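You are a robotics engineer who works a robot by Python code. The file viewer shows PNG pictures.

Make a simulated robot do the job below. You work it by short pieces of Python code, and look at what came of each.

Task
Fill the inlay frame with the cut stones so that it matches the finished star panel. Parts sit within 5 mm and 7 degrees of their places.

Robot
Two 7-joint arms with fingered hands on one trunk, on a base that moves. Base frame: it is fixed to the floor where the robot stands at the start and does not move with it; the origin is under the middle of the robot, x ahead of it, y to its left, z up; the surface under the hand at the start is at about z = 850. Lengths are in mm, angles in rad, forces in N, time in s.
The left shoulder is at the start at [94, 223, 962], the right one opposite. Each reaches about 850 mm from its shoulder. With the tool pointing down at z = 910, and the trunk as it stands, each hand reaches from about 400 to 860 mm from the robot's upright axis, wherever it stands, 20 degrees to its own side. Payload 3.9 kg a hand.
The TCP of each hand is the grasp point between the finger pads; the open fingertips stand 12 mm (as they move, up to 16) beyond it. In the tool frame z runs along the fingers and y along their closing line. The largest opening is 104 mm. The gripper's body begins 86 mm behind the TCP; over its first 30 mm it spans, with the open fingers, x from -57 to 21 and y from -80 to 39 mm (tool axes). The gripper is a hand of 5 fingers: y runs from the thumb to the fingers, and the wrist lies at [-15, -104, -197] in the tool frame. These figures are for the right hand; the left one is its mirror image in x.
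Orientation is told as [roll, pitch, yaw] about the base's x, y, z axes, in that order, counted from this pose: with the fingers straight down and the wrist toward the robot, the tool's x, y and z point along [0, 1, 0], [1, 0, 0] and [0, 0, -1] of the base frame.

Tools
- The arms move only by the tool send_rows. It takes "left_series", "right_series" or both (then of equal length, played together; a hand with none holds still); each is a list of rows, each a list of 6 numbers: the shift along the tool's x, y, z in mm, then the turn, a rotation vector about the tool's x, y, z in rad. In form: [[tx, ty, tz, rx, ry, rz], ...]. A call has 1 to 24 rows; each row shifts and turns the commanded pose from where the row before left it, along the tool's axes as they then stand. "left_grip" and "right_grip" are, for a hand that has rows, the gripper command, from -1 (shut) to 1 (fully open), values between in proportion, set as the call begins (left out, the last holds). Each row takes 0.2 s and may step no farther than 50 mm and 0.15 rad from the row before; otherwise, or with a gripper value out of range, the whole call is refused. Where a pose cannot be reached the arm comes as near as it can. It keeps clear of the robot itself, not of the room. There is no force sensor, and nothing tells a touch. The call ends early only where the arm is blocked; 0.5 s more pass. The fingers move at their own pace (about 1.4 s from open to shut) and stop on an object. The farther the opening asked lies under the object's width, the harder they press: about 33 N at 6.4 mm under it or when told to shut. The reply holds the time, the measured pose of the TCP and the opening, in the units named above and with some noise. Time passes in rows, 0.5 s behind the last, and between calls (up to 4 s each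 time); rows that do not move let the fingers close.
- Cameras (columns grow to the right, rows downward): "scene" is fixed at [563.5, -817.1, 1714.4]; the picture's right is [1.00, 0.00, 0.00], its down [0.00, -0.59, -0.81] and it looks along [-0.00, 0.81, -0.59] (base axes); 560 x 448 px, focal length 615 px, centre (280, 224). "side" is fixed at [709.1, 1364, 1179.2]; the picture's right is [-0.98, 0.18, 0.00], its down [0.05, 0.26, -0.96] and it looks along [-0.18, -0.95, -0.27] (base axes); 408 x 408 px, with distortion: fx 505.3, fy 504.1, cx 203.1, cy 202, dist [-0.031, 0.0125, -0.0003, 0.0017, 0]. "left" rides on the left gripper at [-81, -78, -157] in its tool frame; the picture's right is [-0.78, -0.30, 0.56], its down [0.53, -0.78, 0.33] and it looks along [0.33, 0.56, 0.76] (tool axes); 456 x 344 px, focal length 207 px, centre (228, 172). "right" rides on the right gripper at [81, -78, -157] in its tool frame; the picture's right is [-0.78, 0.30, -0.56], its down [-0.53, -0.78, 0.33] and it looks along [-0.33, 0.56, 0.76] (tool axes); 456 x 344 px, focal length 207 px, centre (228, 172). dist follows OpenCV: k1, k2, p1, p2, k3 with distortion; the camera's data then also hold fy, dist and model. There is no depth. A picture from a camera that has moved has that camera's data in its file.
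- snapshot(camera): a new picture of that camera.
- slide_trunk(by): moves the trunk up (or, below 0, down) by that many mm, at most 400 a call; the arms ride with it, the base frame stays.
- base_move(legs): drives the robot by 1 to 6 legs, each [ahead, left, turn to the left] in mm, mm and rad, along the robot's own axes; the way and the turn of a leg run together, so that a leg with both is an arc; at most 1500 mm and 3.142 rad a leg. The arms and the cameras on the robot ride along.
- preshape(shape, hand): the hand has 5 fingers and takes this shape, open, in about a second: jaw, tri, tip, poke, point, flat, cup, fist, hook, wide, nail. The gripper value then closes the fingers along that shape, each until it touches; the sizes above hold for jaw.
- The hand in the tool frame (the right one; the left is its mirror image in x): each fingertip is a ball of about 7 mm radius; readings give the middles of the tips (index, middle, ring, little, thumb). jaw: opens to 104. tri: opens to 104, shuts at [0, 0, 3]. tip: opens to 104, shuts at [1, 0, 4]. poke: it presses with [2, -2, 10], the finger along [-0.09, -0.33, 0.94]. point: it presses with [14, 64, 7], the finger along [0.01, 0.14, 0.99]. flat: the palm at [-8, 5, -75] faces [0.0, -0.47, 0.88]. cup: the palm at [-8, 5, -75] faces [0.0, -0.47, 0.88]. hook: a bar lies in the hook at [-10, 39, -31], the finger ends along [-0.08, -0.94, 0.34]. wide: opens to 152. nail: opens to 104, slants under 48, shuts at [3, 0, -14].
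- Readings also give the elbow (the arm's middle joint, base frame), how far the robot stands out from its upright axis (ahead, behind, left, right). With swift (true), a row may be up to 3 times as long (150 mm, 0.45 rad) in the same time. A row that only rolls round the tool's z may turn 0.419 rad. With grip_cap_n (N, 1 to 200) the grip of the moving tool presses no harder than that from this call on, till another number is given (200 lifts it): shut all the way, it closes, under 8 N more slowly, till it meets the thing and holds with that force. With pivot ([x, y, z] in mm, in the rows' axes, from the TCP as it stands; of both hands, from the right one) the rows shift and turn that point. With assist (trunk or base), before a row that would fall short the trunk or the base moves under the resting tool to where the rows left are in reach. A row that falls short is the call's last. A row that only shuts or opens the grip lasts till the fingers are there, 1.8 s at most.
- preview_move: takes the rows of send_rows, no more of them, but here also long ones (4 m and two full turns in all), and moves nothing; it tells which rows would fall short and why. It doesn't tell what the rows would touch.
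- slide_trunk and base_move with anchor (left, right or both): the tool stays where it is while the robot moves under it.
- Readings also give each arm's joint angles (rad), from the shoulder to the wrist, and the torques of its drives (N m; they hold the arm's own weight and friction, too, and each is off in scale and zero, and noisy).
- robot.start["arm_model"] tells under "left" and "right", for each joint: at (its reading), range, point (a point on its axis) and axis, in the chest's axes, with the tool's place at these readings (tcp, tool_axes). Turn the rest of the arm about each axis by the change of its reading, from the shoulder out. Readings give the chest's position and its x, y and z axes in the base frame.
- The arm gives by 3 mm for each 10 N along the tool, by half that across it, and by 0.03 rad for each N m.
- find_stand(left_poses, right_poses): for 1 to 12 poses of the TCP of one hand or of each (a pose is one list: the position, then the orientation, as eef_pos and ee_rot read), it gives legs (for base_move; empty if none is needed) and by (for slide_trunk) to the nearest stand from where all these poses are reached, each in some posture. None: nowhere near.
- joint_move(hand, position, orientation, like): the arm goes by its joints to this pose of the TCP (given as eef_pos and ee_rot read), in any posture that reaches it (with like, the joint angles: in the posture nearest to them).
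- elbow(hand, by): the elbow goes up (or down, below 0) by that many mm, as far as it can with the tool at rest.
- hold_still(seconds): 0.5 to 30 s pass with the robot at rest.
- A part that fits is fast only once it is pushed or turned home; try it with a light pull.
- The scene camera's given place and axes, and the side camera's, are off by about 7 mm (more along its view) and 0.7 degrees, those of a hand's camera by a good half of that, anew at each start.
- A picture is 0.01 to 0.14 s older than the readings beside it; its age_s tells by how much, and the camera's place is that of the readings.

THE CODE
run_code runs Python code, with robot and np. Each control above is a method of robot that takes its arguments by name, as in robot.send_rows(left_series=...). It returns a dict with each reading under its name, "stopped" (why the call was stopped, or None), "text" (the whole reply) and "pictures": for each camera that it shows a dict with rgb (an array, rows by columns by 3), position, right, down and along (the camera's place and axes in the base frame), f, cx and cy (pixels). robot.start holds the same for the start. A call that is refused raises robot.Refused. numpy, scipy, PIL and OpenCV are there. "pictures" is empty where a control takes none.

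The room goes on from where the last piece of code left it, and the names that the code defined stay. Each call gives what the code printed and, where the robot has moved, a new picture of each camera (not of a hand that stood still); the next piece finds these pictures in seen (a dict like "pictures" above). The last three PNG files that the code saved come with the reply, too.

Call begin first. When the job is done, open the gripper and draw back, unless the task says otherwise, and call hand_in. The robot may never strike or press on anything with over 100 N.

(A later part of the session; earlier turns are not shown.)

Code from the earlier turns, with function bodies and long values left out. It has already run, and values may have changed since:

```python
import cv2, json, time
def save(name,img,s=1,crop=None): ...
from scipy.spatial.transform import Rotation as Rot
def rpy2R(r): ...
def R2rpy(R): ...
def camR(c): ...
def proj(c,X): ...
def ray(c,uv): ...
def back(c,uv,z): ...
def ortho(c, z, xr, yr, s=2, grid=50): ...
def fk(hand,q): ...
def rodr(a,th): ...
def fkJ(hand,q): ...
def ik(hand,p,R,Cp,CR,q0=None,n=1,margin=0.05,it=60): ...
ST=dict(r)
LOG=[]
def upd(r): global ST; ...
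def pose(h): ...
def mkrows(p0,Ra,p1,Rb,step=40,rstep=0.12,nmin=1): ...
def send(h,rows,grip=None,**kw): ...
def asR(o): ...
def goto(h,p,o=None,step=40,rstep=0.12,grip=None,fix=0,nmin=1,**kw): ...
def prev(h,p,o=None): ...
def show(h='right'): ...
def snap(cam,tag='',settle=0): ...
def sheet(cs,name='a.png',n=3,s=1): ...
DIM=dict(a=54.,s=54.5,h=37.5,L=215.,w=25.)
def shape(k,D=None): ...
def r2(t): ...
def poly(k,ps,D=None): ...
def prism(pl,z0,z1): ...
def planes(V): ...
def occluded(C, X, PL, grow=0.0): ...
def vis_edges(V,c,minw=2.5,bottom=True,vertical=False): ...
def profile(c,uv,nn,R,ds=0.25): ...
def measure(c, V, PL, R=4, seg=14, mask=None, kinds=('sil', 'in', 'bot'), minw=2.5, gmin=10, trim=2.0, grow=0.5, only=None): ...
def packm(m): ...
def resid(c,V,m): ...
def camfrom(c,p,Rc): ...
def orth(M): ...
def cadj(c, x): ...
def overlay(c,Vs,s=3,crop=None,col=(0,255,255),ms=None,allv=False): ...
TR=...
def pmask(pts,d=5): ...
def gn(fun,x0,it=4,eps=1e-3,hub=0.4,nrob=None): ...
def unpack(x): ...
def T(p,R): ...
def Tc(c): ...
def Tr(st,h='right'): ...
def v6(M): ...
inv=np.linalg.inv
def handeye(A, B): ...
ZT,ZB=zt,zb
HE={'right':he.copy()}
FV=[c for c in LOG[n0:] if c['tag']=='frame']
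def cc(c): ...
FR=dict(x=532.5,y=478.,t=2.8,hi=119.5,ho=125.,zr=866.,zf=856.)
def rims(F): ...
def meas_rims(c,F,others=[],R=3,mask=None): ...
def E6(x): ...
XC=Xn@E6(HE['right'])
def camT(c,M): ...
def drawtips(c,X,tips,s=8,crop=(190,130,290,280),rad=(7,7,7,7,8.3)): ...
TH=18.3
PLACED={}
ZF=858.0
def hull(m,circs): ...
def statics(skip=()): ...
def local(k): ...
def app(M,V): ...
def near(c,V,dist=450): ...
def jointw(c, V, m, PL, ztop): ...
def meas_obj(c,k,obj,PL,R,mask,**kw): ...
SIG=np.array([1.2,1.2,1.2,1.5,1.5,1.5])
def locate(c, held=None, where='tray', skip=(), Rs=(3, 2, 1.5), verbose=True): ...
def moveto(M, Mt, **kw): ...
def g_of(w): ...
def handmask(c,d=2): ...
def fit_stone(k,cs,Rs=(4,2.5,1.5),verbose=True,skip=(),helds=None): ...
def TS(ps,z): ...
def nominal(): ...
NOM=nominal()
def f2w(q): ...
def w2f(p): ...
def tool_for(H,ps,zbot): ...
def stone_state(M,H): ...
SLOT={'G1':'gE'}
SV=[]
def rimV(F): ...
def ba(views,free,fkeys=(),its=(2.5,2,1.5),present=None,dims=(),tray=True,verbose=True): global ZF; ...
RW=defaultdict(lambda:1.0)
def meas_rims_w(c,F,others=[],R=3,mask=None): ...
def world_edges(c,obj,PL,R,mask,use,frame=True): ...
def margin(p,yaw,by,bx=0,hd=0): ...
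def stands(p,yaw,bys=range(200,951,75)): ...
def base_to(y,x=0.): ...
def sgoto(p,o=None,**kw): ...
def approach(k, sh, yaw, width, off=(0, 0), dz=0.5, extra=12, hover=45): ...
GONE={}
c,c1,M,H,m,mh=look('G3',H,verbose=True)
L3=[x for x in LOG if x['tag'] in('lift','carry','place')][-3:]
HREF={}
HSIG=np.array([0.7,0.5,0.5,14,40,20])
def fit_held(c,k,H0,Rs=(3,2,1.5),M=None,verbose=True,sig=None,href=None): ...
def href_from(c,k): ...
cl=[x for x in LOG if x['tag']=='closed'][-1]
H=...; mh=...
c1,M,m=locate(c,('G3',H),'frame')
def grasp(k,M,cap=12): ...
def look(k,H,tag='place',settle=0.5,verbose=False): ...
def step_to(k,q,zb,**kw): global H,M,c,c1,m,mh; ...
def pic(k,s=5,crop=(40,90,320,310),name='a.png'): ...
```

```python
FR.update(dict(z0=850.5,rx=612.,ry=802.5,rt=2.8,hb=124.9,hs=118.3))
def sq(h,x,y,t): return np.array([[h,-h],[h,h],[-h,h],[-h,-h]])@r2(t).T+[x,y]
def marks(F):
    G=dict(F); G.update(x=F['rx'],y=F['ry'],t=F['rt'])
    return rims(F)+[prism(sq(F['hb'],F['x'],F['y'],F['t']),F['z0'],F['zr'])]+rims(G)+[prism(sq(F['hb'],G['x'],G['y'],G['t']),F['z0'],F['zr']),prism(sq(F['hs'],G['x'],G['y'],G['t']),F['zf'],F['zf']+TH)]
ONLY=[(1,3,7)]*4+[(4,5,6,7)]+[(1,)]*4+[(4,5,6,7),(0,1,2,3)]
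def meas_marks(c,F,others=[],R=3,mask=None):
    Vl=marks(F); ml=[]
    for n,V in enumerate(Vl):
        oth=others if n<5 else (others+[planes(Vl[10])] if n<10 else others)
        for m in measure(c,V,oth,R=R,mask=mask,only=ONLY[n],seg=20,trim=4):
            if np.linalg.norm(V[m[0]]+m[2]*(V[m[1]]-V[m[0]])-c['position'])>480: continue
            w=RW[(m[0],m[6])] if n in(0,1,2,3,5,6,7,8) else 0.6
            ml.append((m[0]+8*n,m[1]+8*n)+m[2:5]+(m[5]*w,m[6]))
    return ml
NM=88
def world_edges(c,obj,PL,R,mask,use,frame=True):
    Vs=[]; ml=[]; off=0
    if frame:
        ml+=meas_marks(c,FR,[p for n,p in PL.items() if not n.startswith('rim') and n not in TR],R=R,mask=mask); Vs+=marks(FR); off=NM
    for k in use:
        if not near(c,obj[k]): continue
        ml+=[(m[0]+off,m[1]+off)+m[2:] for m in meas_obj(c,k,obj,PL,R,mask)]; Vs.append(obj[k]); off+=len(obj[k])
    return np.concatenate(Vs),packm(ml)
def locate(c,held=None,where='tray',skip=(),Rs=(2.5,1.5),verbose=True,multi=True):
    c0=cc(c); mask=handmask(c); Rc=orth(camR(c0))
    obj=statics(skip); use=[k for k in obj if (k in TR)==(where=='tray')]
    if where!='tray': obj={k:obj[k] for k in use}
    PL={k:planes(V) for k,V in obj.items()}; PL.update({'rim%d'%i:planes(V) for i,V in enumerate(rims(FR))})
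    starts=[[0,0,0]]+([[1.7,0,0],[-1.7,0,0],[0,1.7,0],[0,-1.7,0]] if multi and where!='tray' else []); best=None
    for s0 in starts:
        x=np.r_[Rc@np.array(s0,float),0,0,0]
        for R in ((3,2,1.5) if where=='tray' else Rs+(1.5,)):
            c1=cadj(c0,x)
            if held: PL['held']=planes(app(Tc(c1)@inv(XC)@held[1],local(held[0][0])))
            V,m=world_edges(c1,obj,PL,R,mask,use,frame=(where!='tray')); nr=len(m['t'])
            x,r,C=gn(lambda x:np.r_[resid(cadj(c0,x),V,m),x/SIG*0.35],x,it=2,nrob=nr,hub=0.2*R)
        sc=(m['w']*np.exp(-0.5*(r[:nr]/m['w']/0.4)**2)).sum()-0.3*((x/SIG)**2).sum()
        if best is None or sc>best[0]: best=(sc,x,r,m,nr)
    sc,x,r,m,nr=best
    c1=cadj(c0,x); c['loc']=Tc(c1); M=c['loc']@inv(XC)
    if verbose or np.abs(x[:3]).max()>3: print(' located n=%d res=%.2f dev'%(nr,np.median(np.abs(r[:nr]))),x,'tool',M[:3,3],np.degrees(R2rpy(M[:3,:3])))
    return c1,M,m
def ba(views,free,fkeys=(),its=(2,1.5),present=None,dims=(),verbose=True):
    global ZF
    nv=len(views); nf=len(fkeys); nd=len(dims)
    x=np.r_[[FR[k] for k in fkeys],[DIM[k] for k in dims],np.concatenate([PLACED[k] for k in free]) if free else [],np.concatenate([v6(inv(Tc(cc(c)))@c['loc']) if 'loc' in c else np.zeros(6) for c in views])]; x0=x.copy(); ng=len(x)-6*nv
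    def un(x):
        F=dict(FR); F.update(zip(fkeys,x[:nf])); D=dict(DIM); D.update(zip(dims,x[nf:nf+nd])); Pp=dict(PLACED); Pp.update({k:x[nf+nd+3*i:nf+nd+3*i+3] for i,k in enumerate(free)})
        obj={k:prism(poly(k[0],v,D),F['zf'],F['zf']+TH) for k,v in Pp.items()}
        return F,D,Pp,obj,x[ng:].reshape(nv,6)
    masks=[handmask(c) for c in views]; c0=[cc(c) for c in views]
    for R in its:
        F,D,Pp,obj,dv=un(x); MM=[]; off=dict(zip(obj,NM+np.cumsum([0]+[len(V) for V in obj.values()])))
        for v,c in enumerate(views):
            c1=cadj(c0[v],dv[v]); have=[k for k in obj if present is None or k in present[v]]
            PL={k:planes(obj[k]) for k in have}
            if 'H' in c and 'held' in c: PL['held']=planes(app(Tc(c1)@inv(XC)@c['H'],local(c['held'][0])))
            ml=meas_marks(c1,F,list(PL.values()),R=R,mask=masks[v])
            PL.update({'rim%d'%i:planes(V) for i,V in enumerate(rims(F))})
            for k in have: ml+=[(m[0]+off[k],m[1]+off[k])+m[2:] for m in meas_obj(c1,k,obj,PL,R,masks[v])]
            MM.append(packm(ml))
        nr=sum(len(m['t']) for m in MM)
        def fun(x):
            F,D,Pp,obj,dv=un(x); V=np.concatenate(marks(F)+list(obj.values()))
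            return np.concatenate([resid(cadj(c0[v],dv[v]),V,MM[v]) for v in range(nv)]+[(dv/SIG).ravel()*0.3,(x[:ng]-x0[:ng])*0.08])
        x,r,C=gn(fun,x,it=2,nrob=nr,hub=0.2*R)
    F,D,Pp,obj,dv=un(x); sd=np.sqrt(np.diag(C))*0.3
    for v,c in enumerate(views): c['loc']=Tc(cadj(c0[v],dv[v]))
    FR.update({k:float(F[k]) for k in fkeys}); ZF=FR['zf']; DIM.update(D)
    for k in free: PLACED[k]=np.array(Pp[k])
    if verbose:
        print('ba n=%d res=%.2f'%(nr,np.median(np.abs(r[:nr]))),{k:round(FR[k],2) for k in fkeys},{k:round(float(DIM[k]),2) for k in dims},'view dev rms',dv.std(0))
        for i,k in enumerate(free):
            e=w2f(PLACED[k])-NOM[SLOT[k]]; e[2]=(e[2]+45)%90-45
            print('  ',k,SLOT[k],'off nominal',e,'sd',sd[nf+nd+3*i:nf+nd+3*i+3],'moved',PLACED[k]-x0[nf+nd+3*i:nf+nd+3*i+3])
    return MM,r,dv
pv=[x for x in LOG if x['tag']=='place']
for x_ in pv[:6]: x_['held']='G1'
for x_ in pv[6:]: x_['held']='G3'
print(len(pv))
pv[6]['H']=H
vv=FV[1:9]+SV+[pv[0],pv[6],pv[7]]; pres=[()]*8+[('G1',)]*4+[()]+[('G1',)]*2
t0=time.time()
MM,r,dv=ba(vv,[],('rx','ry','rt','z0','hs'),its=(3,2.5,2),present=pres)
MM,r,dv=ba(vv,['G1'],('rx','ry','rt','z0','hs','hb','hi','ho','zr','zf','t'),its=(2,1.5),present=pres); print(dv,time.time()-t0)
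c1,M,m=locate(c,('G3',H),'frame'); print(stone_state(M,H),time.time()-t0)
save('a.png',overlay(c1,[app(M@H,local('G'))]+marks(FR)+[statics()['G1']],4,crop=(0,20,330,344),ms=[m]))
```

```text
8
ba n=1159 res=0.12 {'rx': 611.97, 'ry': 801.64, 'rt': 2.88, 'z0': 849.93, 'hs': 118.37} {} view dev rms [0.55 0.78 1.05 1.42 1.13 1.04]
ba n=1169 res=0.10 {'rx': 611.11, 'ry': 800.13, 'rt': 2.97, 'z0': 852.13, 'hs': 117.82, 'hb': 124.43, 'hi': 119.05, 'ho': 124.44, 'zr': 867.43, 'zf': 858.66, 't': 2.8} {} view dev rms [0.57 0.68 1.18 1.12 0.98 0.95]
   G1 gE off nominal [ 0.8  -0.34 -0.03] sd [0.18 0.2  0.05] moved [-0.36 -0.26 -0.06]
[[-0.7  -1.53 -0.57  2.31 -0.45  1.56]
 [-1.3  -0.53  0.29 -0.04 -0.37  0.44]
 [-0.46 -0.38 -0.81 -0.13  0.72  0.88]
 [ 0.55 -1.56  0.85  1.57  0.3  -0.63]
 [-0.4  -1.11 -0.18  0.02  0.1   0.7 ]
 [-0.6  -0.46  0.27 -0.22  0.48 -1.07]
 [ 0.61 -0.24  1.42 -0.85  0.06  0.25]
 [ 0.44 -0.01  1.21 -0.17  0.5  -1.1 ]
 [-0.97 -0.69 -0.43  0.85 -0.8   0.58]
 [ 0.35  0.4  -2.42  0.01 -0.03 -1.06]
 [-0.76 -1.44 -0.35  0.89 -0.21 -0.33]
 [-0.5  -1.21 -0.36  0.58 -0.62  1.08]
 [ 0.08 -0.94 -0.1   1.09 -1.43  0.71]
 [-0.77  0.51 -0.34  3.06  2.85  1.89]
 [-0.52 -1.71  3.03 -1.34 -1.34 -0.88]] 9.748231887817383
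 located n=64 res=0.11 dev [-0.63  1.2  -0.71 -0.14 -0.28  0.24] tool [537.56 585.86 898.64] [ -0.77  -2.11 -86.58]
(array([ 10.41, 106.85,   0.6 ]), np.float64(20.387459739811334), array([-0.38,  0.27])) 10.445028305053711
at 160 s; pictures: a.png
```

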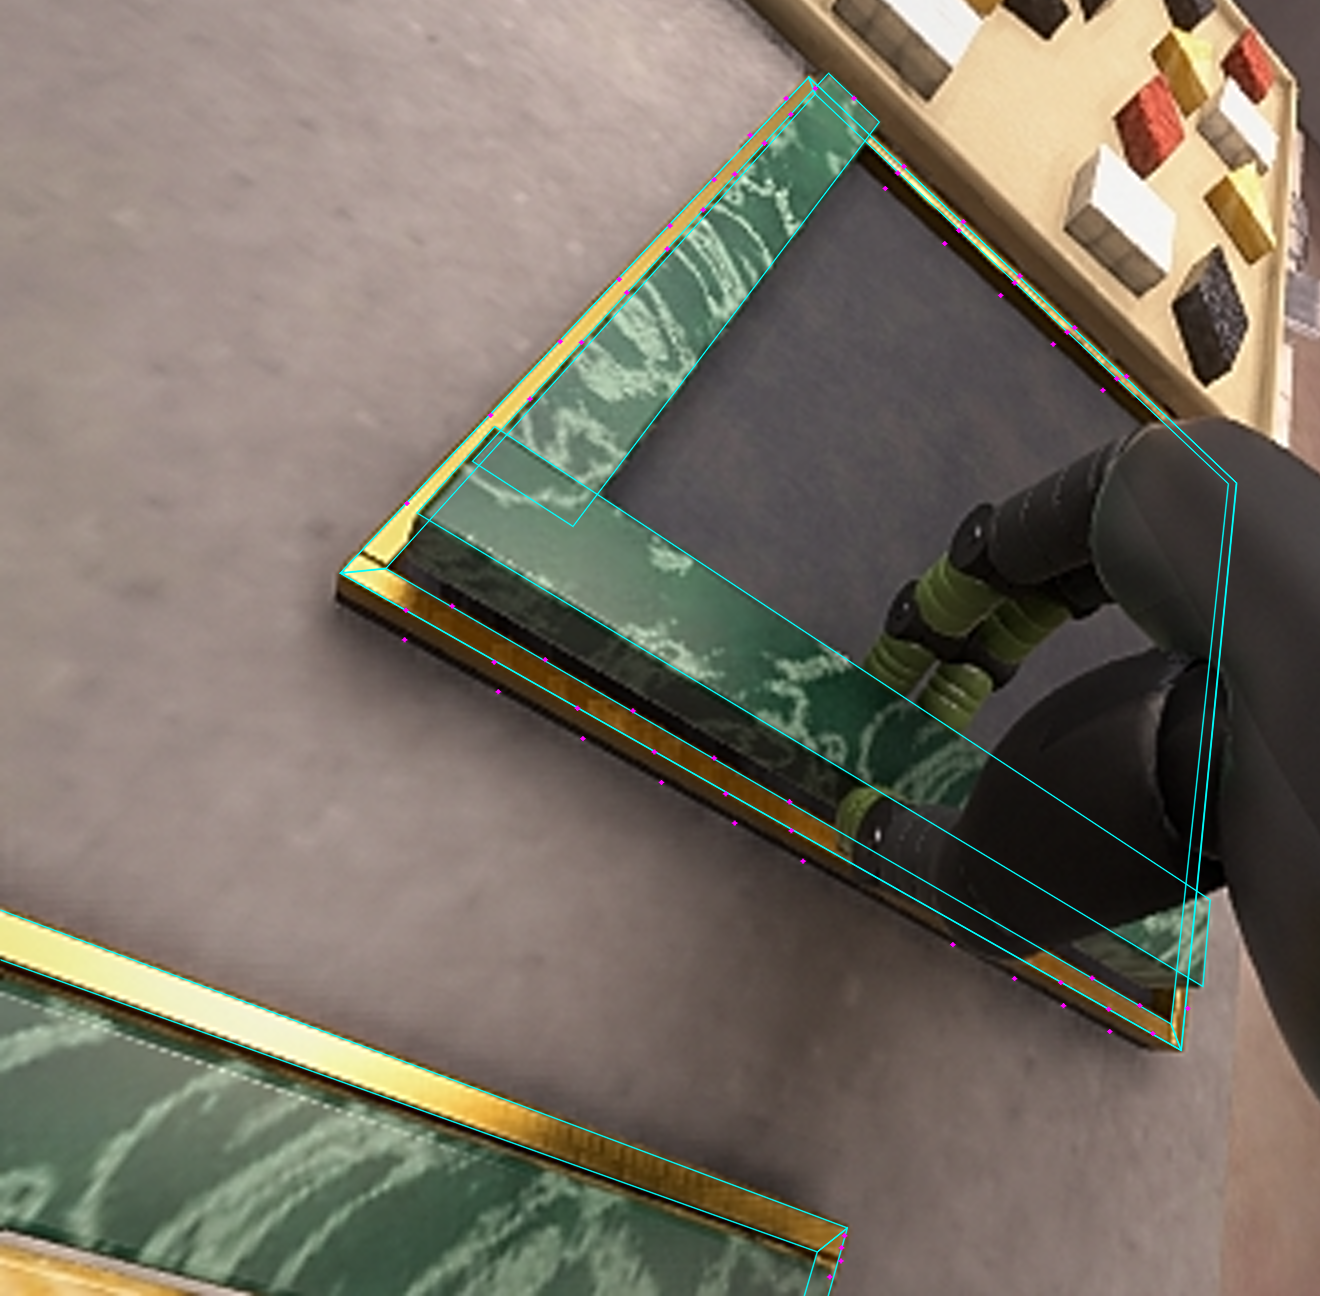

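```python
def rescale(s,dz):
    for k in('hi','ho','hb','hs'): FR[k]*=s
    for k in('z0','zr','zf'): FR[k]+=dz
    FR['rx']=FR['x']+(FR['rx']-FR['x'])*s; FR['ry']=FR['y']+(FR['ry']-FR['y'])*s
    for k in PLACED: PLACED[k][:2]=np.array([FR['x'],FR['y']])+(PLACED[k][:2]-[FR['x'],FR['y']])*s
    for c_ in vv:
        c_['loc'][:3,3]=np.array([FR['x'],FR['y'],FR['zf']])+(c_['loc'][:3,3]-[FR['x'],FR['y'],FR['zf']-dz])*s
for x_,h_ in ((pv[6],('G3',pv[6]['H'])),(pv[7],('G3',pv[7]['H']))): locate(x_,h_,'frame')
rescale(1.007,-2.2); ZF=FR['zf']
MM,r,dv=ba(vv,['G1'],('x','y','rx','ry','rt','z0','hs','hb','hi','ho','zr','t'),its=(2,1.5),present=pres); print(dv.mean(0))
A0=55.26; B0=A0/np.sqrt(2); HI=A0+B0; W0=25.1; NOM=nominal()
c1,M,m=locate(c,('G3',H),'frame'); print(stone_state(M,H),NOM['gN'],w2f(PLACED['G1']))
```

```text
located n=80 res=0.12 dev [ 0.15  0.61 -1.47  2.12  1.24 -0.45] tool [537.62 584.92 899.26] [ -0.66  -1.52 -86.66]
 located n=64 res=0.11 dev [-0.63  1.2  -0.71 -0.14 -0.28  0.24] tool [537.56 585.86 898.64] [ -0.77  -2.11 -86.58]
ba n=1166 res=0.09 {'x': 531.36, 'y': 477.31, 'rx': 611.36, 'ry': 800.23, 'rt': 2.99, 'z0': 850.7, 'hs': 118.75, 'hb': 125.65, 'hi': 119.71, 'ho': 125.19, 'zr': 865.32, 't': 2.78} {} view dev rms [0.45 0.34 0.74 0.67 0.4  0.82]
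   G1 gE off nominal [1.59 0.24 0.01] sd [0.35 0.35 0.05] moved [-0.39 -0.84  0.03]
[-0.15  0.39  0.34  0.11  0.11  0.05]
 located n=65 res=0.10 dev [-1.11  1.21  0.09 -0.54 -0.58  0.01] tool [537.67 585.63 897.73] [ -0.77  -2.08 -86.58]
(array([ 10.94, 108.07,   0.62]), np.float64(21.68029508455959), array([-0.38,  0.24])) [ 12.55 106.88 180.  ] [107.98 -12.26  90.01]
at 160 s; pictures: none, as the robot has not moved
```

```python
def look(k,H,tag='place',settle=0.5,verbose=False):
    c=snap('right',tag,settle); H,mh=fit_held(c,k,H,verbose=verbose,M=None); c1,M,m=locate(c,(k,H),'frame',verbose=verbose)
    q,zb_,tl=stone_state(M,H); print('  stone in frame',q,'bottom %.1f'%zb_,'tilt',tl,'| in tool',H[:3,3],np.degrees([H[1,2],-H[0,2]]),'open',ST['right_opening'])
    c['H']=H; c['held']=k; return c,c1,M,H,m,mh
step_to('G3',[10.5,107.6,0],13,step=3)
step_to('G3',[10.5,106.8,0],12,step=3)
pic('G3')
```

```text
stone in frame [ 10.75 108.27  -1.29] bottom 13.5 tilt [1.22 0.03] | in tool [-0.2  -0.4   1.03] [ 1.55 -0.03] open 17.8
  stone in frame [ 10.09 106.87  -0.78] bottom 12.5 tilt [ 0.18 -0.26] | in tool [-0.29 -0.52  1.1 ] [1.9  0.13] open 17.8
at 163 s; pictures: scene, right, side, a.png
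```

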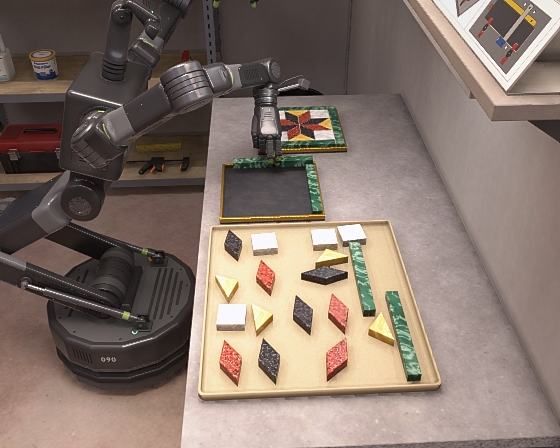

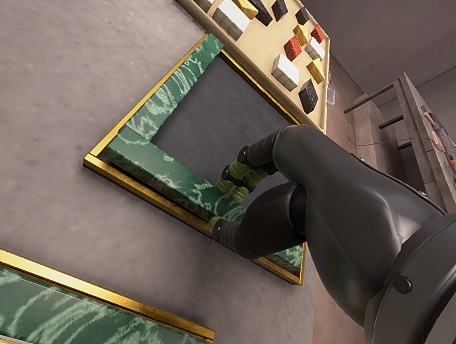

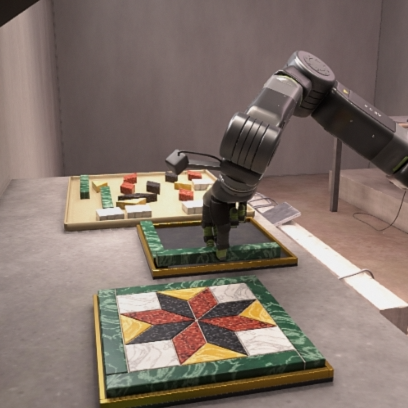

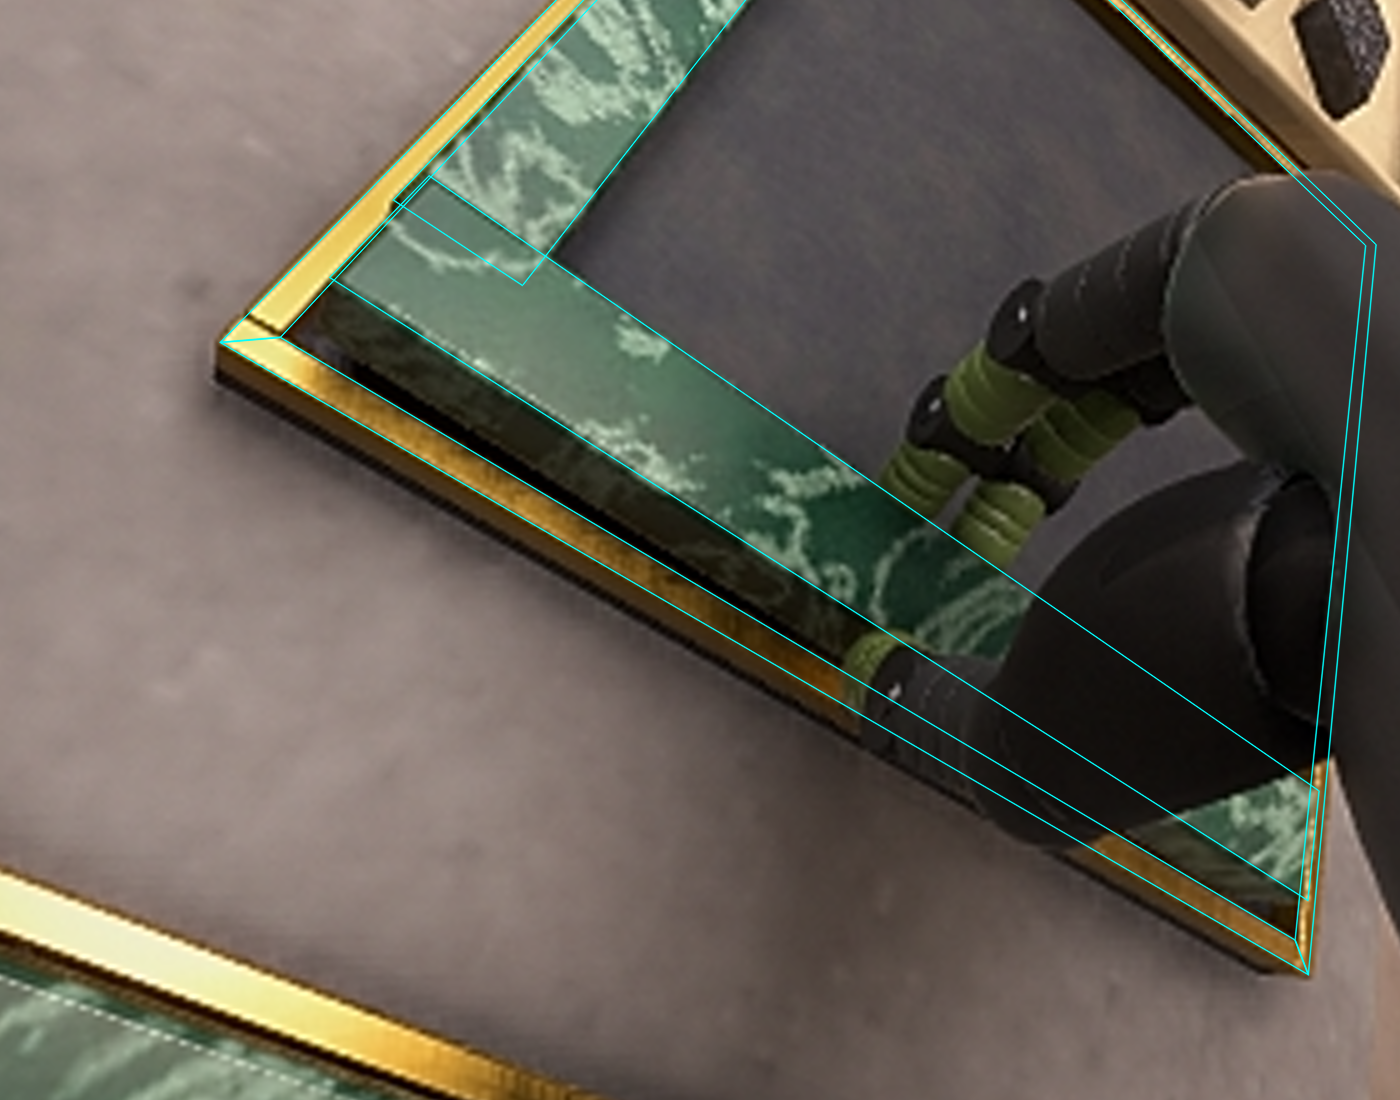

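```python
step_to('G3',[10.5,106.6,0.1],12,step=3)
q,zb_,tl=stone_state(M,H)
if abs(q[2])>0.4 or abs(q[1]-106.7)>0.6: step_to('G3',[10.5,106.6,0.1],12,step=3)
q,zb_,tl=stone_state(M,H)
if abs(q[2])<0.5 and abs(q[1]-106.7)<0.7:
    step_to('G3',[q[0],106.7,q[2]],5,step=2)
pic('G3')
```

```text
stone in frame [ 10.28 106.54   1.12] bottom 12.3 tilt [-0.54 -0.19] | in tool [-0.49 -0.49  1.13] [1.87 0.78] open 17.7
  stone in frame [ 10.23 106.49   0.23] bottom 12.3 tilt [0.28 0.03] | in tool [-0.19 -0.44  1.09] [1.78 0.4 ] open 17.7
  stone in frame [ 10.61 105.39   0.21] bottom 2.3 tilt [-0.31  1.  ] | in tool [ 0.16 -0.16  1.32] [1.05 0.63] open 17.7
at 167 s; pictures: scene, right, side, a.png
```

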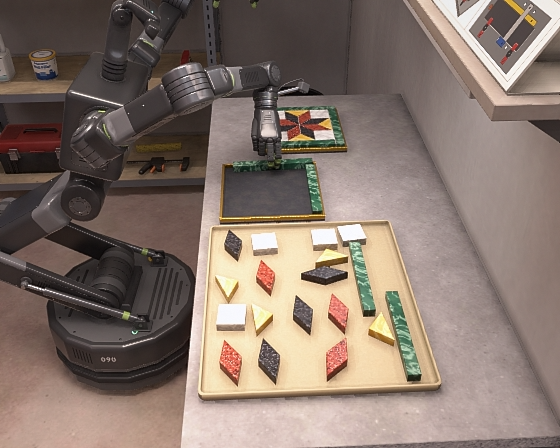

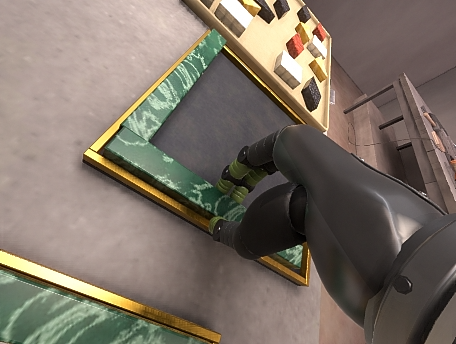

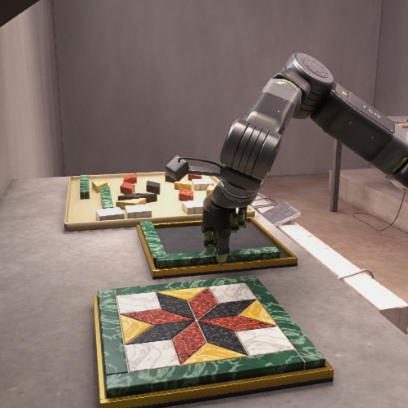

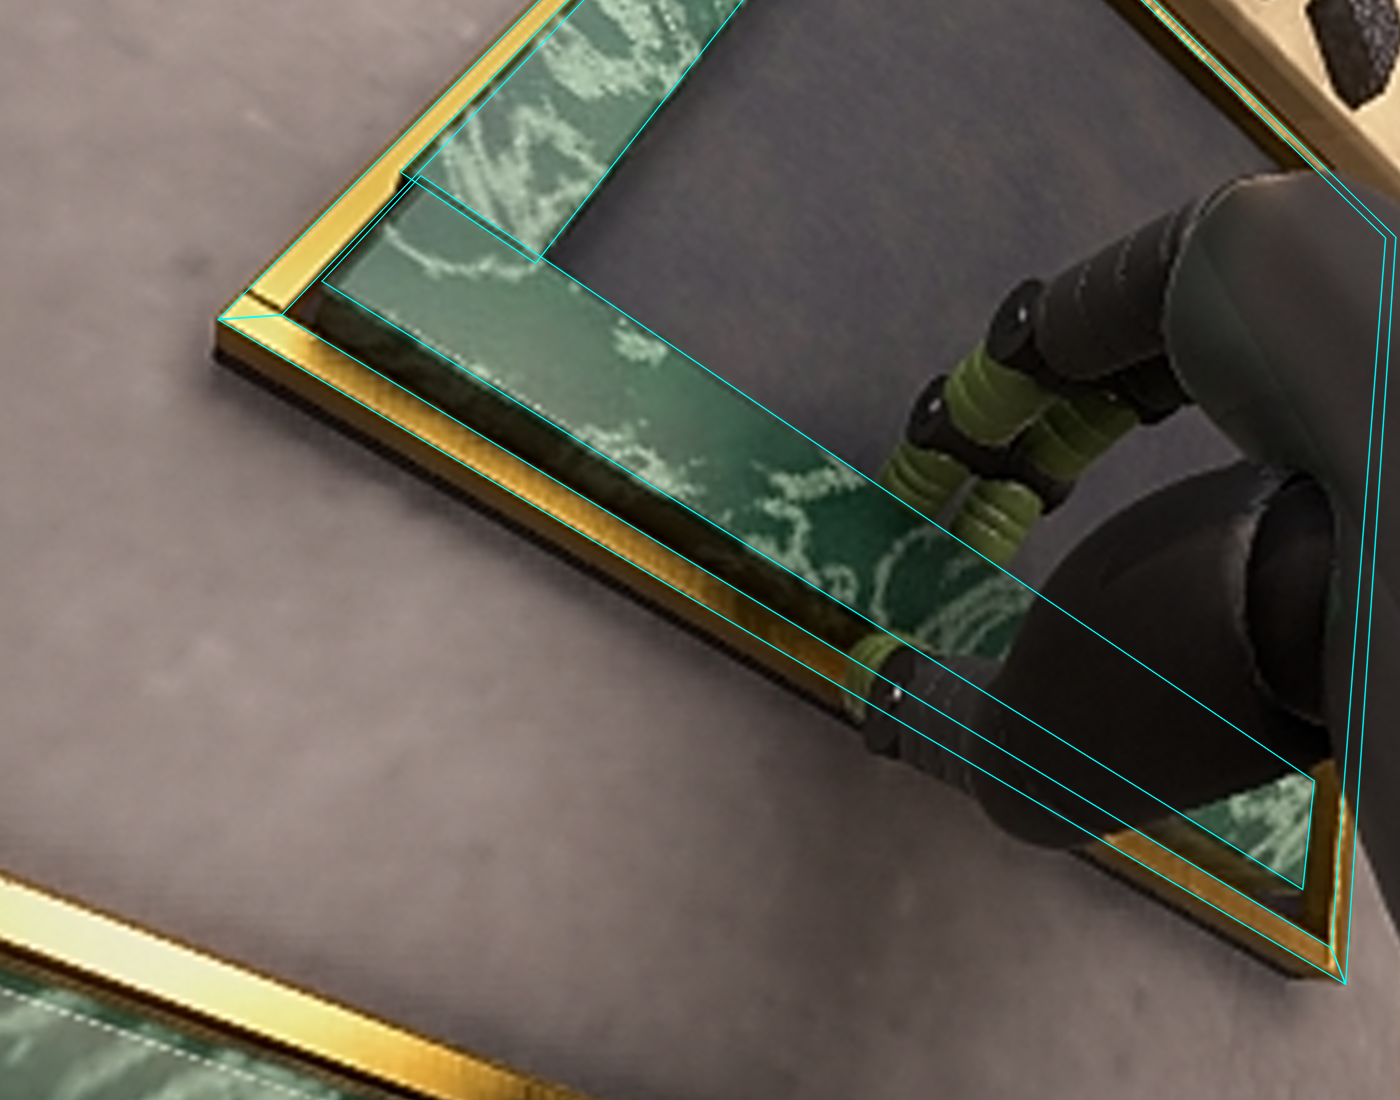

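```python
def wdiff(A,B): return np.r_[A[:3,3]-B[:3,3],Rot.from_matrix(A[:3,:3]@B[:3,:3].T).as_rotvec()*1000]
for x_ in LOG:
    if x_['cam']=='right' and 'loc' in x_:
        Ml=x_['loc']@inv(XC); print('%-8s %4.0f'%(x_['tag'],x_['st']['robot x, y, heading'][1]),wdiff(Ml,Tc(cc(x_))@inv(XC)).round(1),wdiff(Ml,Tr(x_['st'])).round(1),Ml[:3,3].round(1))
```

```text
frame     589 [ 0.1  0.5  0.   1.1 -1.6 -0.3] [1.4 0.4 0.3 0.4 2.1 0.8] [520.4 401.5 979.4]
frame     589 [-0.4 -0.3 -1.1 -0.4  0.3 -0.5] [ 0.1 -0.7  0.7  0.3 -0.7  0.4] [ 560.9  358.6 1001. ]
frame     589 [-0.3 -0.1 -0.2 -0.7 -0.1 -1.2] [-1.3 -0.6 -1.1  0.3 -0.7 -1. ] [501.  470.1 960.7]
frame     589 [ 0.8 -0.1 -0.4 -0.3 -0.7  1.3] [ 0.4  1.3 -0.1 -1.1 -0.2 -1.9] [559.7 429.2 958.7]
frame     589 [-0.5 -0.5 -0.4 -0.2  0.  -0.9] [ 0.4  0.1  0.3  2.2  0.1 -0.3] [470.  380.3 949.1]
frame     589 [-0.1  0.2 -0.9 -0.2  0.   0.1] [ 0.5 -0.2 -0.4 -1.   0.5 -0.5] [ 598.7  652.4 1021.2]
frame     589 [ 0.6 -0.8 -1.2  0.6  0.1 -1.3] [ 1.   0.7 -2.5  2.5 -1.3 -2.1] [601.1 698.6 999. ]
frame     589 [ 0.6 -0.7 -1.1 -0.8 -0.1  0.1] [ 1.7 -0.7 -1.6 -0.6 -0.9 -3.1] [ 558.9  691.8 1037.4]
hover     589 [ 0.4  2.4 -0.1  1.6  0.1 -0.4] [1.  0.9 0.1 1.  0.8 0.2] [572.2 198.8 921.2]
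pre       589 [ 0.2  1.  -0.2  1.9  0.1  0.3] [ 0.6  1.5 -0.2  2.2  2.1  1.1] [572. 198. 888.]
pre       589 [ 1.7  1.1 -0.8  2.7  1.5  0.2] [1.1 2.3 0.7 0.2 2.5 0.3] [570.9 197.9 873.8]
hover     589 [-0.3 -0.2  1.6  0.8 -0.1 -0.1] [ 0.3 -0.5  0.5  0.5 -0.1  0.2] [635.7 471.9 900.5]
place     589 [ 0.6 -0.1 -1.   0.6  0.1  0.3] [ 0.   0.4 -0.2 -0.3  1.  -0.4] [635.  474.8 886.4]
place     589 [-0.1 -1.4  1.9  1.1 -0.   0.7] [-0.8  0.2  1.   0.4 -0.5 -0.6] [634.2 473.6 878.9]
place     589 [-0.2 -1.5  0.7  1.   0.2 -0.4] [-0.1 -0.8  0.1  1.4  1.6  0. ] [638.5 472.7 878.6]
place     589 [-0.3 -0.1  1.1  1.3  0.2  0.7] [ 0.4 -1.6  0.1 -1.1  0.5  0.5] [639.2 471.4 879.1]
place     589 [-0.3 -0.1  1.   1.2  0.1  0.9] [ 0.5 -1.5  0.   0.5  1.3  0.8] [639.6 471.5 878.8]
survey    589 [-0.2  0.1 -0.8  0.4 -0.1 -0. ] [-0.7 -1.  -0.2 -0.4 -2.  -1.7] [600.8 399.8 952.2]
survey    589 [-0.9  0.3  1.1 -0.3  0.5  0.8] [-0.8 -1.1  0.   2.2 -0.8 -1.4] [620.  469.5 941.1]
survey    589 [-0.5  0.1 -0.3 -0.2 -0.   0.7] [ 1.8 -0.3  0.1 -1.4 -1.3 -0.5] [600.  398.6 957.9]
survey    589 [ 0.3 -0.4 -0.2  0.2 -0.  -0.8] [ 1.   0.2 -1.1  0.9  1.8 -0.4] [559.9 339.2 959.9]
hover     383 [ 1.   0.8 -0.4  1.4  1.   1.2] [ 1.8  2.5  0.6 -1.9  1.7  0.4] [777.3 210.7 918.2]
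pre       383 [ 1.7  1.3 -1.2 -0.1  1.8  0.4] [ 1.8  0.7 -0.4  0.4  1.1  0.8] [776.2 209.2 890.9]
pre       383 [ 0.7  0.2  0.2 -0.1  1.1 -0.3] [ 2.   0.7 -1.3 -0.1  2.  -0.8] [775.3 208.7 875.5]
pre       383 [ 0.8  1.4 -0.9  1.4  1.2 -0.2] [ 2.4  1.9 -0.5  0.4  0.1 -0.2] [774.7 209.5 875.4]
closed    383 [ 0.9  1.4 -0.5  2.4 -0.7 -1.3] [ 2.5  1.7 -0.1  1.6 -0.3 -0.3] [774.8 209.6 875.6]
place     757 [-0.   1.1 -0.9  0.2 -0.3 -0.2] [-0.6  1.1 -0.5  0.5  0.2  1.2] [535.7 583.5 921.3]
place     757 [ 0.   0.8  0.7 -1.1  0.6  1.6] [-0.4 -0.5  0.2  1.5  0.7 -1. ] [537.6 584.9 898.7]
place     757 [ 0.1  1.3 -1.2  0.7 -0.3 -0.1] [-1.2  1.5 -0.9 -0.4  1.3  0.9] [537.7 585.6 897.7]
place     757 [0.  1.4 1.  1.  0.3 0.9] [-1.6  0.4  0.7  2.4  0.9  1.3] [537.1 585.6 889.3]
place     757 [-0.7  1.1 -0.4  1.5  0.5  0.9] [-2.5  1.9  0.8  1.6 -0.7  0.3] [536.6 584.1 888.4]
place     757 [-1.4 -0.2  0.6 -1.1  0.1 -0.3] [-2.4  1.7  0.6 -0.2  0.9  0.2] [537.  583.8 888.2]
place     757 [-1.  -0.3  0.5  0.6  0.1 -1.1] [-2.7  1.8  0.6 -0.2 -1.2  1.3] [536.6 583.8 888.1]
place     757 [ 0.2  0.3 -0.7 -3.  -0.3 -2.1] [-1.1  0.8 -1.7 -2.1 -0.4  1.3] [536.7 583.  878.3]
at 167 s; pictures: none, as the robot has not moved
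```

```python
def cc(c):
    if c.get('cam')!='right': return cadj(c,HE[c['cam']]) if c.get('cam') in HE else c
    if 'prior' not in c:
        A=Tc(cadj(c,HE['right'])); B=Tr(c['st'])@XC; c['prior']=A@E6(v6(inv(A)@B)*np.array([.45,.45,.45,.4,.4,.4]))
    return camT(c,c['prior'])
def pri(c0,x): return np.r_[(camR(c0).T@x[:3])/[1.1,1.1,0.5],x[3:]/0.8]*0.55
def locate(c,held=None,where='tray',skip=(),Rs=(2.5,1.5),verbose=True,multi=True):
    c0=cc(c); mask=handmask(c); Rc=orth(camR(c0))
    obj=statics(skip); use=[k for k in obj if (k in TR)==(where=='tray')]
    if where!='tray': obj={k:obj[k] for k in use}
    PL={k:planes(V) for k,V in obj.items()}; PL.update({'rim%d'%i:planes(V) for i,V in enumerate(rims(FR))})
    starts=[[0,0,0]]+([[1.5,0,0],[-1.5,0,0],[0,1.5,0],[0,-1.5,0]] if multi and where!='tray' else []); best=None
    for s0 in starts:
        x=np.r_[Rc@np.array(s0,float),0,0,0]
        for R in ((3,2,1.5) if where=='tray' else Rs+(1.5,)):
            c1=cadj(c0,x)
            if held: PL['held']=planes(app(Tc(c1)@inv(XC)@held[1],local(held[0][0])))
            V,m=world_edges(c1,obj,PL,R,mask,use,frame=(where!='tray')); nr=len(m['t'])
            x,r,C=gn(lambda x:np.r_[resid(cadj(c0,x),V,m),pri(c0,x)],x,it=2,nrob=nr,hub=0.2*R)
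        sc=(m['w']*np.exp(-0.5*(r[:nr]/m['w']/0.4)**2)).sum()-(pri(c0,x)**2).sum()
        if best is None or sc>best[0]: best=(sc,x,r,m,nr)
    sc,x,r,m,nr=best
    c1=cadj(c0,x); c['loc']=Tc(c1); M=c['loc']@inv(XC)
    if verbose or np.abs(x[:3]).max()>3: print(' located n=%d res=%.2f dev'%(nr,np.median(np.abs(r[:nr]))),Rc.T@x[:3],x[3:],'tool',M[:3,3],np.degrees(R2rpy(M[:3,:3])))
    return c1,M,m
for x_ in [x for x in LOG if x['tag']=='place'][-6:]:
    c1,M,m=locate(x_,('G3',x_['H']),'frame'); print(stone_state(M,x_['H']))
```

```text
located n=65 res=0.11 dev [-0.53  1.48 -0.59] [-0.46 -0.35 -0.19] tool [537.62 585.78 898.15] [ -0.74  -2.07 -86.6 ]
(array([ 10.9 , 108.23,   0.61]), np.float64(22.097730986752936), array([-0.4 ,  0.22]))
 located n=79 res=0.13 dev [-0.59  1.    0.48] [ 0.03  0.03 -0.28] tool [537.2  585.64 888.93] [ -1.17  -1.61 -87.12]
(array([ 10.88, 108.29,  -1.34]), np.float64(13.126507484792228), array([1.2 , 0.12]))
 located n=78 res=0.12 dev [-1.45  1.42 -0.01] [-0.3  -0.21 -0.38] tool [536.67 584.1  888.22] [ -0.31  -1.69 -86.12]
(array([ 10.19, 106.89,  -0.8 ]), np.float64(12.352784038161872), array([ 0.19, -0.2 ]))
 located n=64 res=0.09 dev [-1.73  0.58  0.28] [0.13 0.41 0.1 ] tool [537.08 583.67 887.94] [ -0.21  -1.71 -85.3 ]
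(array([ 10.38, 106.4 ,   1.11]), np.float64(12.041642906769198), array([-0.55, -0.21]))
 located n=78 res=0.08 dev [-1.62  0.65  0.4 ] [-0.18  0.22  0.09] tool [536.71 583.77 888.  ] [ -0.71  -1.81 -85.99]
(array([ 10.3 , 106.47,   0.22]), np.float64(12.132991276560915), array([0.31, 0.05]))
 located n=81 res=0.11 dev [-0.68  1.29  0.41] [-0.31 -0.07  0.14] tool [536.38 583.8  879.86] [ -0.4   -1.91 -86.02]
(array([ 10.34, 106.23,   0.24]), np.float64(3.77816897083153), array([-0.29,  0.84]))
at 167 s; pictures: none, as the robot has not moved
```

```python
step_to('G3',[13.9,108.3,0],4,step=1.2)
q,zb_,tl=stone_state(M,H)
if q[0]<13.2 or q[1]<107.5: step_to('G3',[14.1,108.4,0],4,step=1)
def release(k,slot,width,extra=9):
    q,_,_=stone_state(M,H)
    send('right',[[0]*6],grip=g_of(width+extra)); upd(robot.hold_still(seconds=0.5))
    PLACED[k]=f2w(q); SLOT[k]=slot
    c=snap('right','released'); pp,RR=pose('right'); send('right',[list(np.r_[RR.T@[0,0,6],0,0,0])]*7); return c
cr=release('G3','gN',23.5)
SV=[snap('right','survey',0.5)]
for p_,o in [([560,500,950],-45),([580,500,960],0),([560,500,950],30)]:
    sgoto(p_,o); SV.append(snap('right','survey',0.5))
for x_ in SV: locate(x_,None,'frame')
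ba(SV,['G1','G3'])
sheet([overlay(camT(x_,x_['loc']),[statics()[k] for k in PLACED]+rims(FR),2) for x_ in SV],'b.png',2)
```

```text
stone in frame [ 13.17 107.37  -0.17] bottom 4.1 tilt [-0.5   1.09] | in tool [-0.61  0.21  1.36] [0.31 0.92] open 17.7
  stone in frame [ 13.48 107.49  -0.11] bottom 4.3 tilt [-0.55  0.29] | in tool [-0.74  0.7   1.2 ] [0.11 1.64] open 17.8
 located n=82 res=0.10 dev [-0.49  0.53  0.46] [ 0.27  0.24 -0.07] tool [540.92 587.7  921.89] [ -0.99  -0.22 -86.45]
 located n=86 res=0.16 dev [-0.82 -0.13 -0.04] [-0.01 -0.01 -0.08] tool [559.84 498.44 949.63] [  0.07  -0.14 -45.09]
 located n=115 res=0.21 dev [ 0.35 -0.29  0.1 ] [ 0.15 -0.07  0.2 ] tool [580.44 500.42 959.7 ] [ 0.09 -0.3  -0.  ]
 located n=134 res=0.20 dev [ 0.09 -0.27 -0.3 ] [ 0.14 -0.13  0.1 ] tool [559.98 500.32 950.61] [ 0.35 -0.01 29.86]
ba n=407 res=0.13 {} {} view dev rms [0.25 0.46 0.42 0.34 0.27 0.14]
   G1 gE off nominal [ 1.07 -0.53 -0.07] sd [0.13 0.18 0.07] moved [ 0.01 -0.82 -0.08]
   G3 gN off nominal [1.22 1.06 0.05] sd [0.18 0.08 0.05] moved [0.27 0.47 0.16]
at 181 s; pictures: scene, right, side, b.png
```

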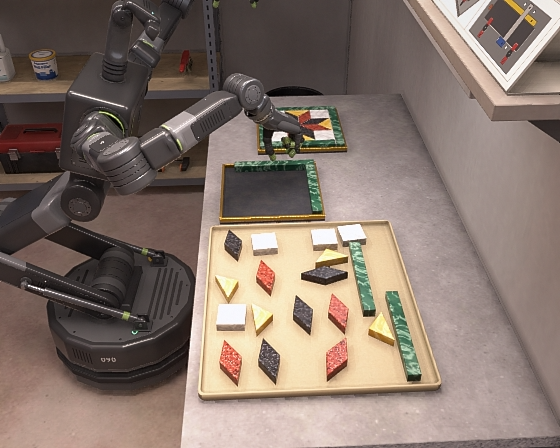

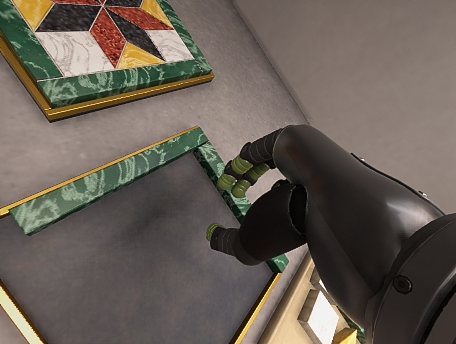

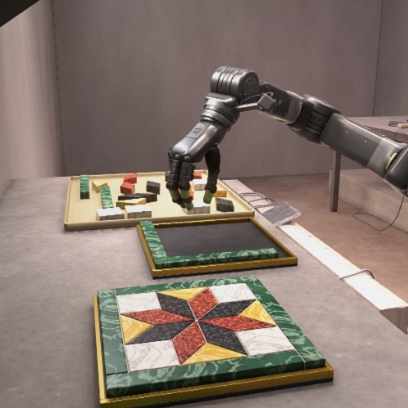

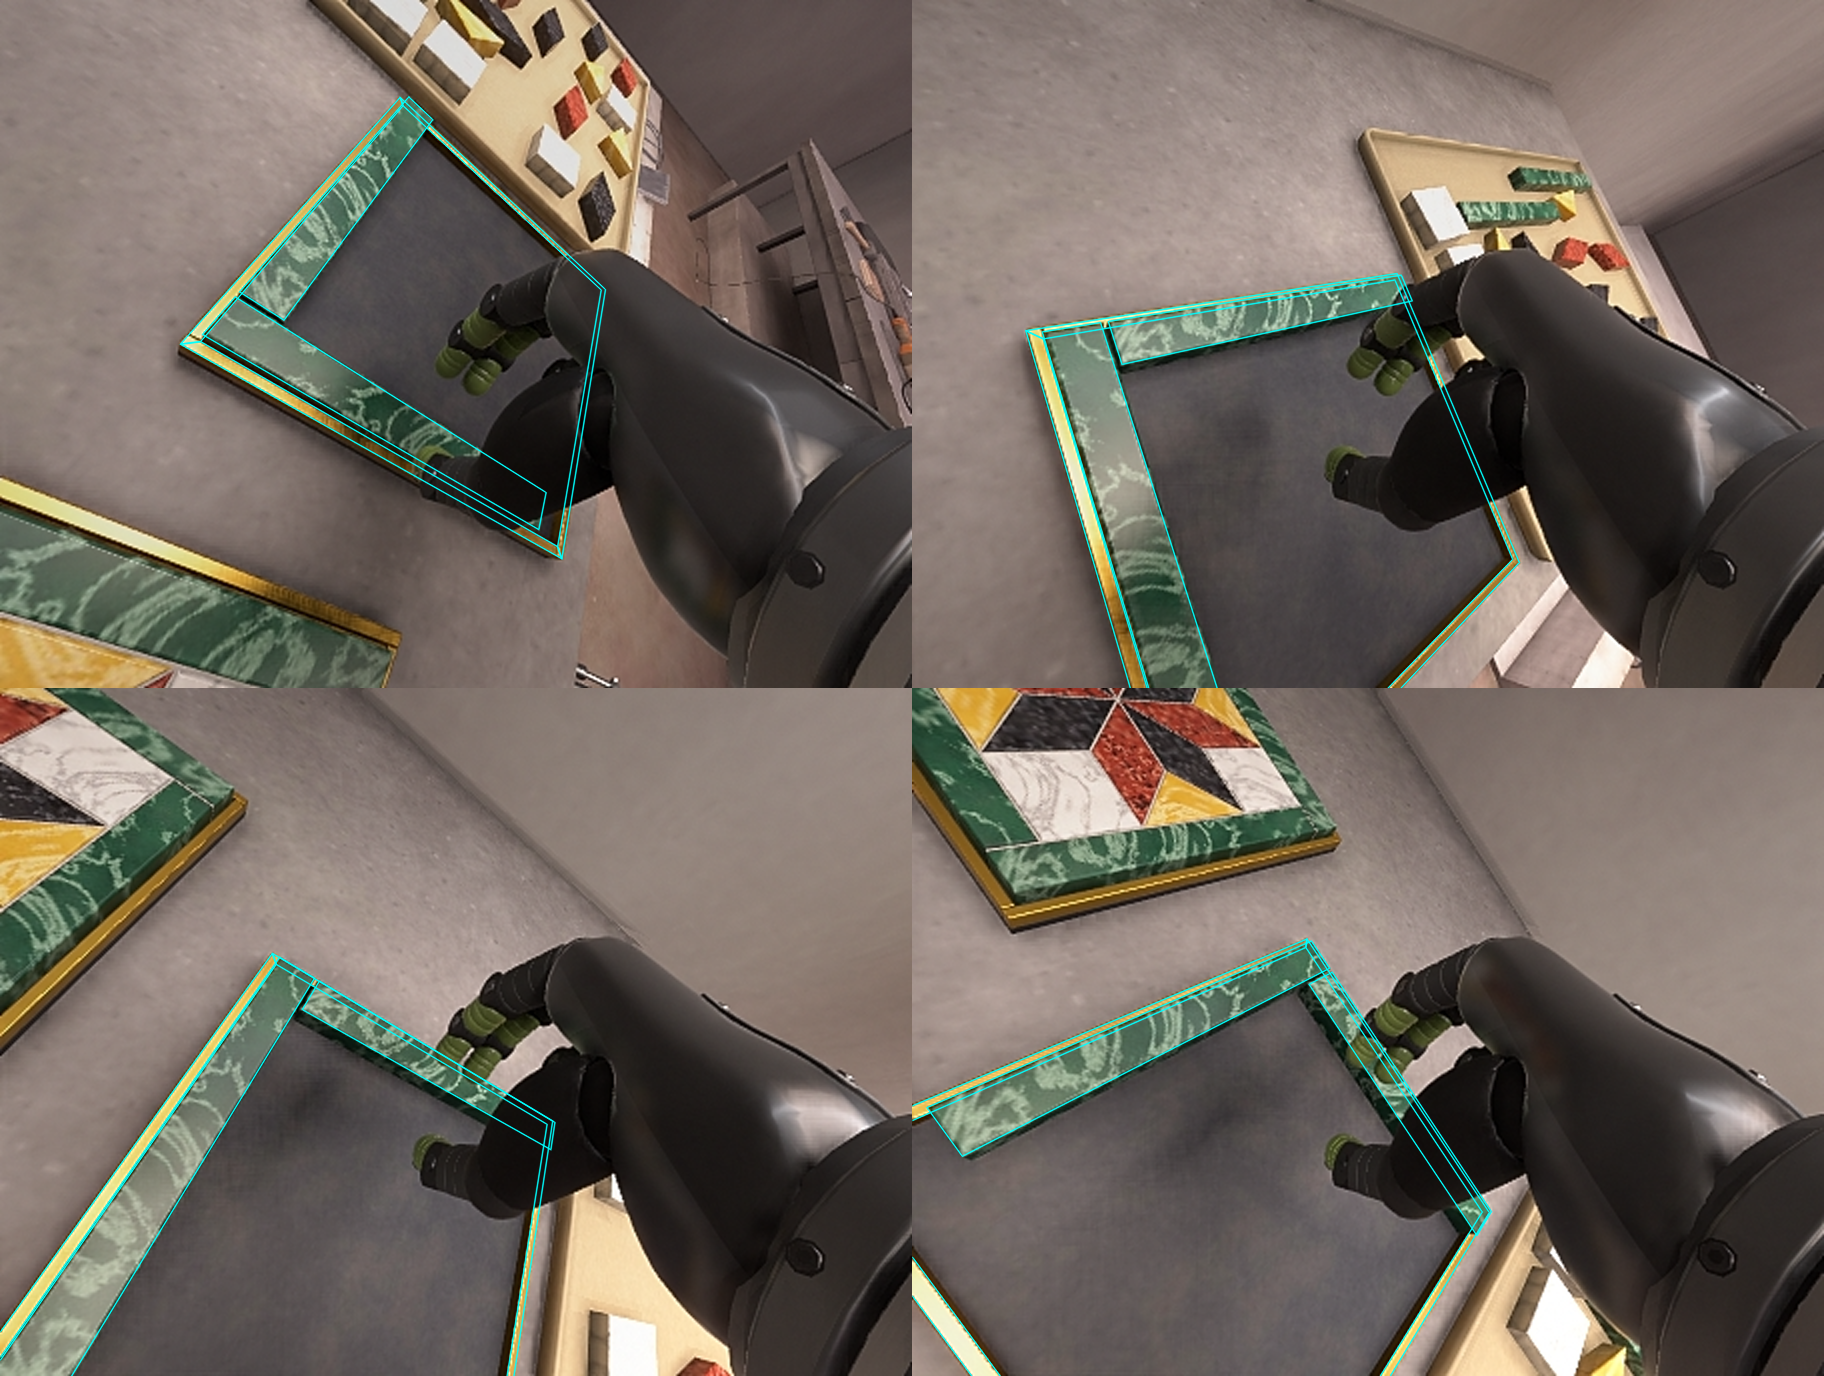

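```python
print(stands([521,251,874],-82)); pN=f2w(NOM['sNE']); print(stands([pN[0],pN[1],885],3))
sgoto([540,500,970],0); base_to(600)
M=approach('W2','tri',TR['W2'][2]-90,54,dz=0,extra=12)
```

```text
{200: 0.11, 275: 0.23, 350: 0.27, 425: 0.29, 500: 0.24, 575: 0.19, 650: 0.19, 725: 0.18, 800: 0.24, 875: 0.35, 950: 0.49}
{200: -0.48, 275: -0.24, 350: 0.09, 425: 0.35, 500: 0.58, 575: 0.67, 650: 0.67, 725: 0.68, 800: 0.69, 875: 0.49, 950: 0.25}
 base [-2.9, 600.8, 0.003]
 located n=170 res=0.12 dev [ 0.23  1.3  -0.36] [ 0.02 -0.07 -0.09] tool [520.74 251.99 918.34] [ -0.03   0.01 -82.4 ]
 located n=165 res=0.13 dev [ 0.87  2.   -1.08] [-0.07 -0.34 -0.15] tool [521.49 250.34 891.57] [ -0.03   0.   -82.41]
 fit W2 [520.69 250.97   7.64] moved [-0.08 -0.14  0.1 ] n 32 res 0.10 sd [0.09 0.11 0.28]
  error in tool axes [-1.28 -1.55 -0.61  0.01  0.28  0.37]
  error in tool axes [-0.   -0.3   0.87 -0.27  0.61  0.75]
  error in tool axes [-0.02 -0.53 -0.26 -0.1   0.43  0.31]
at 194 s; pictures: scene, right, left, side, a.png
```

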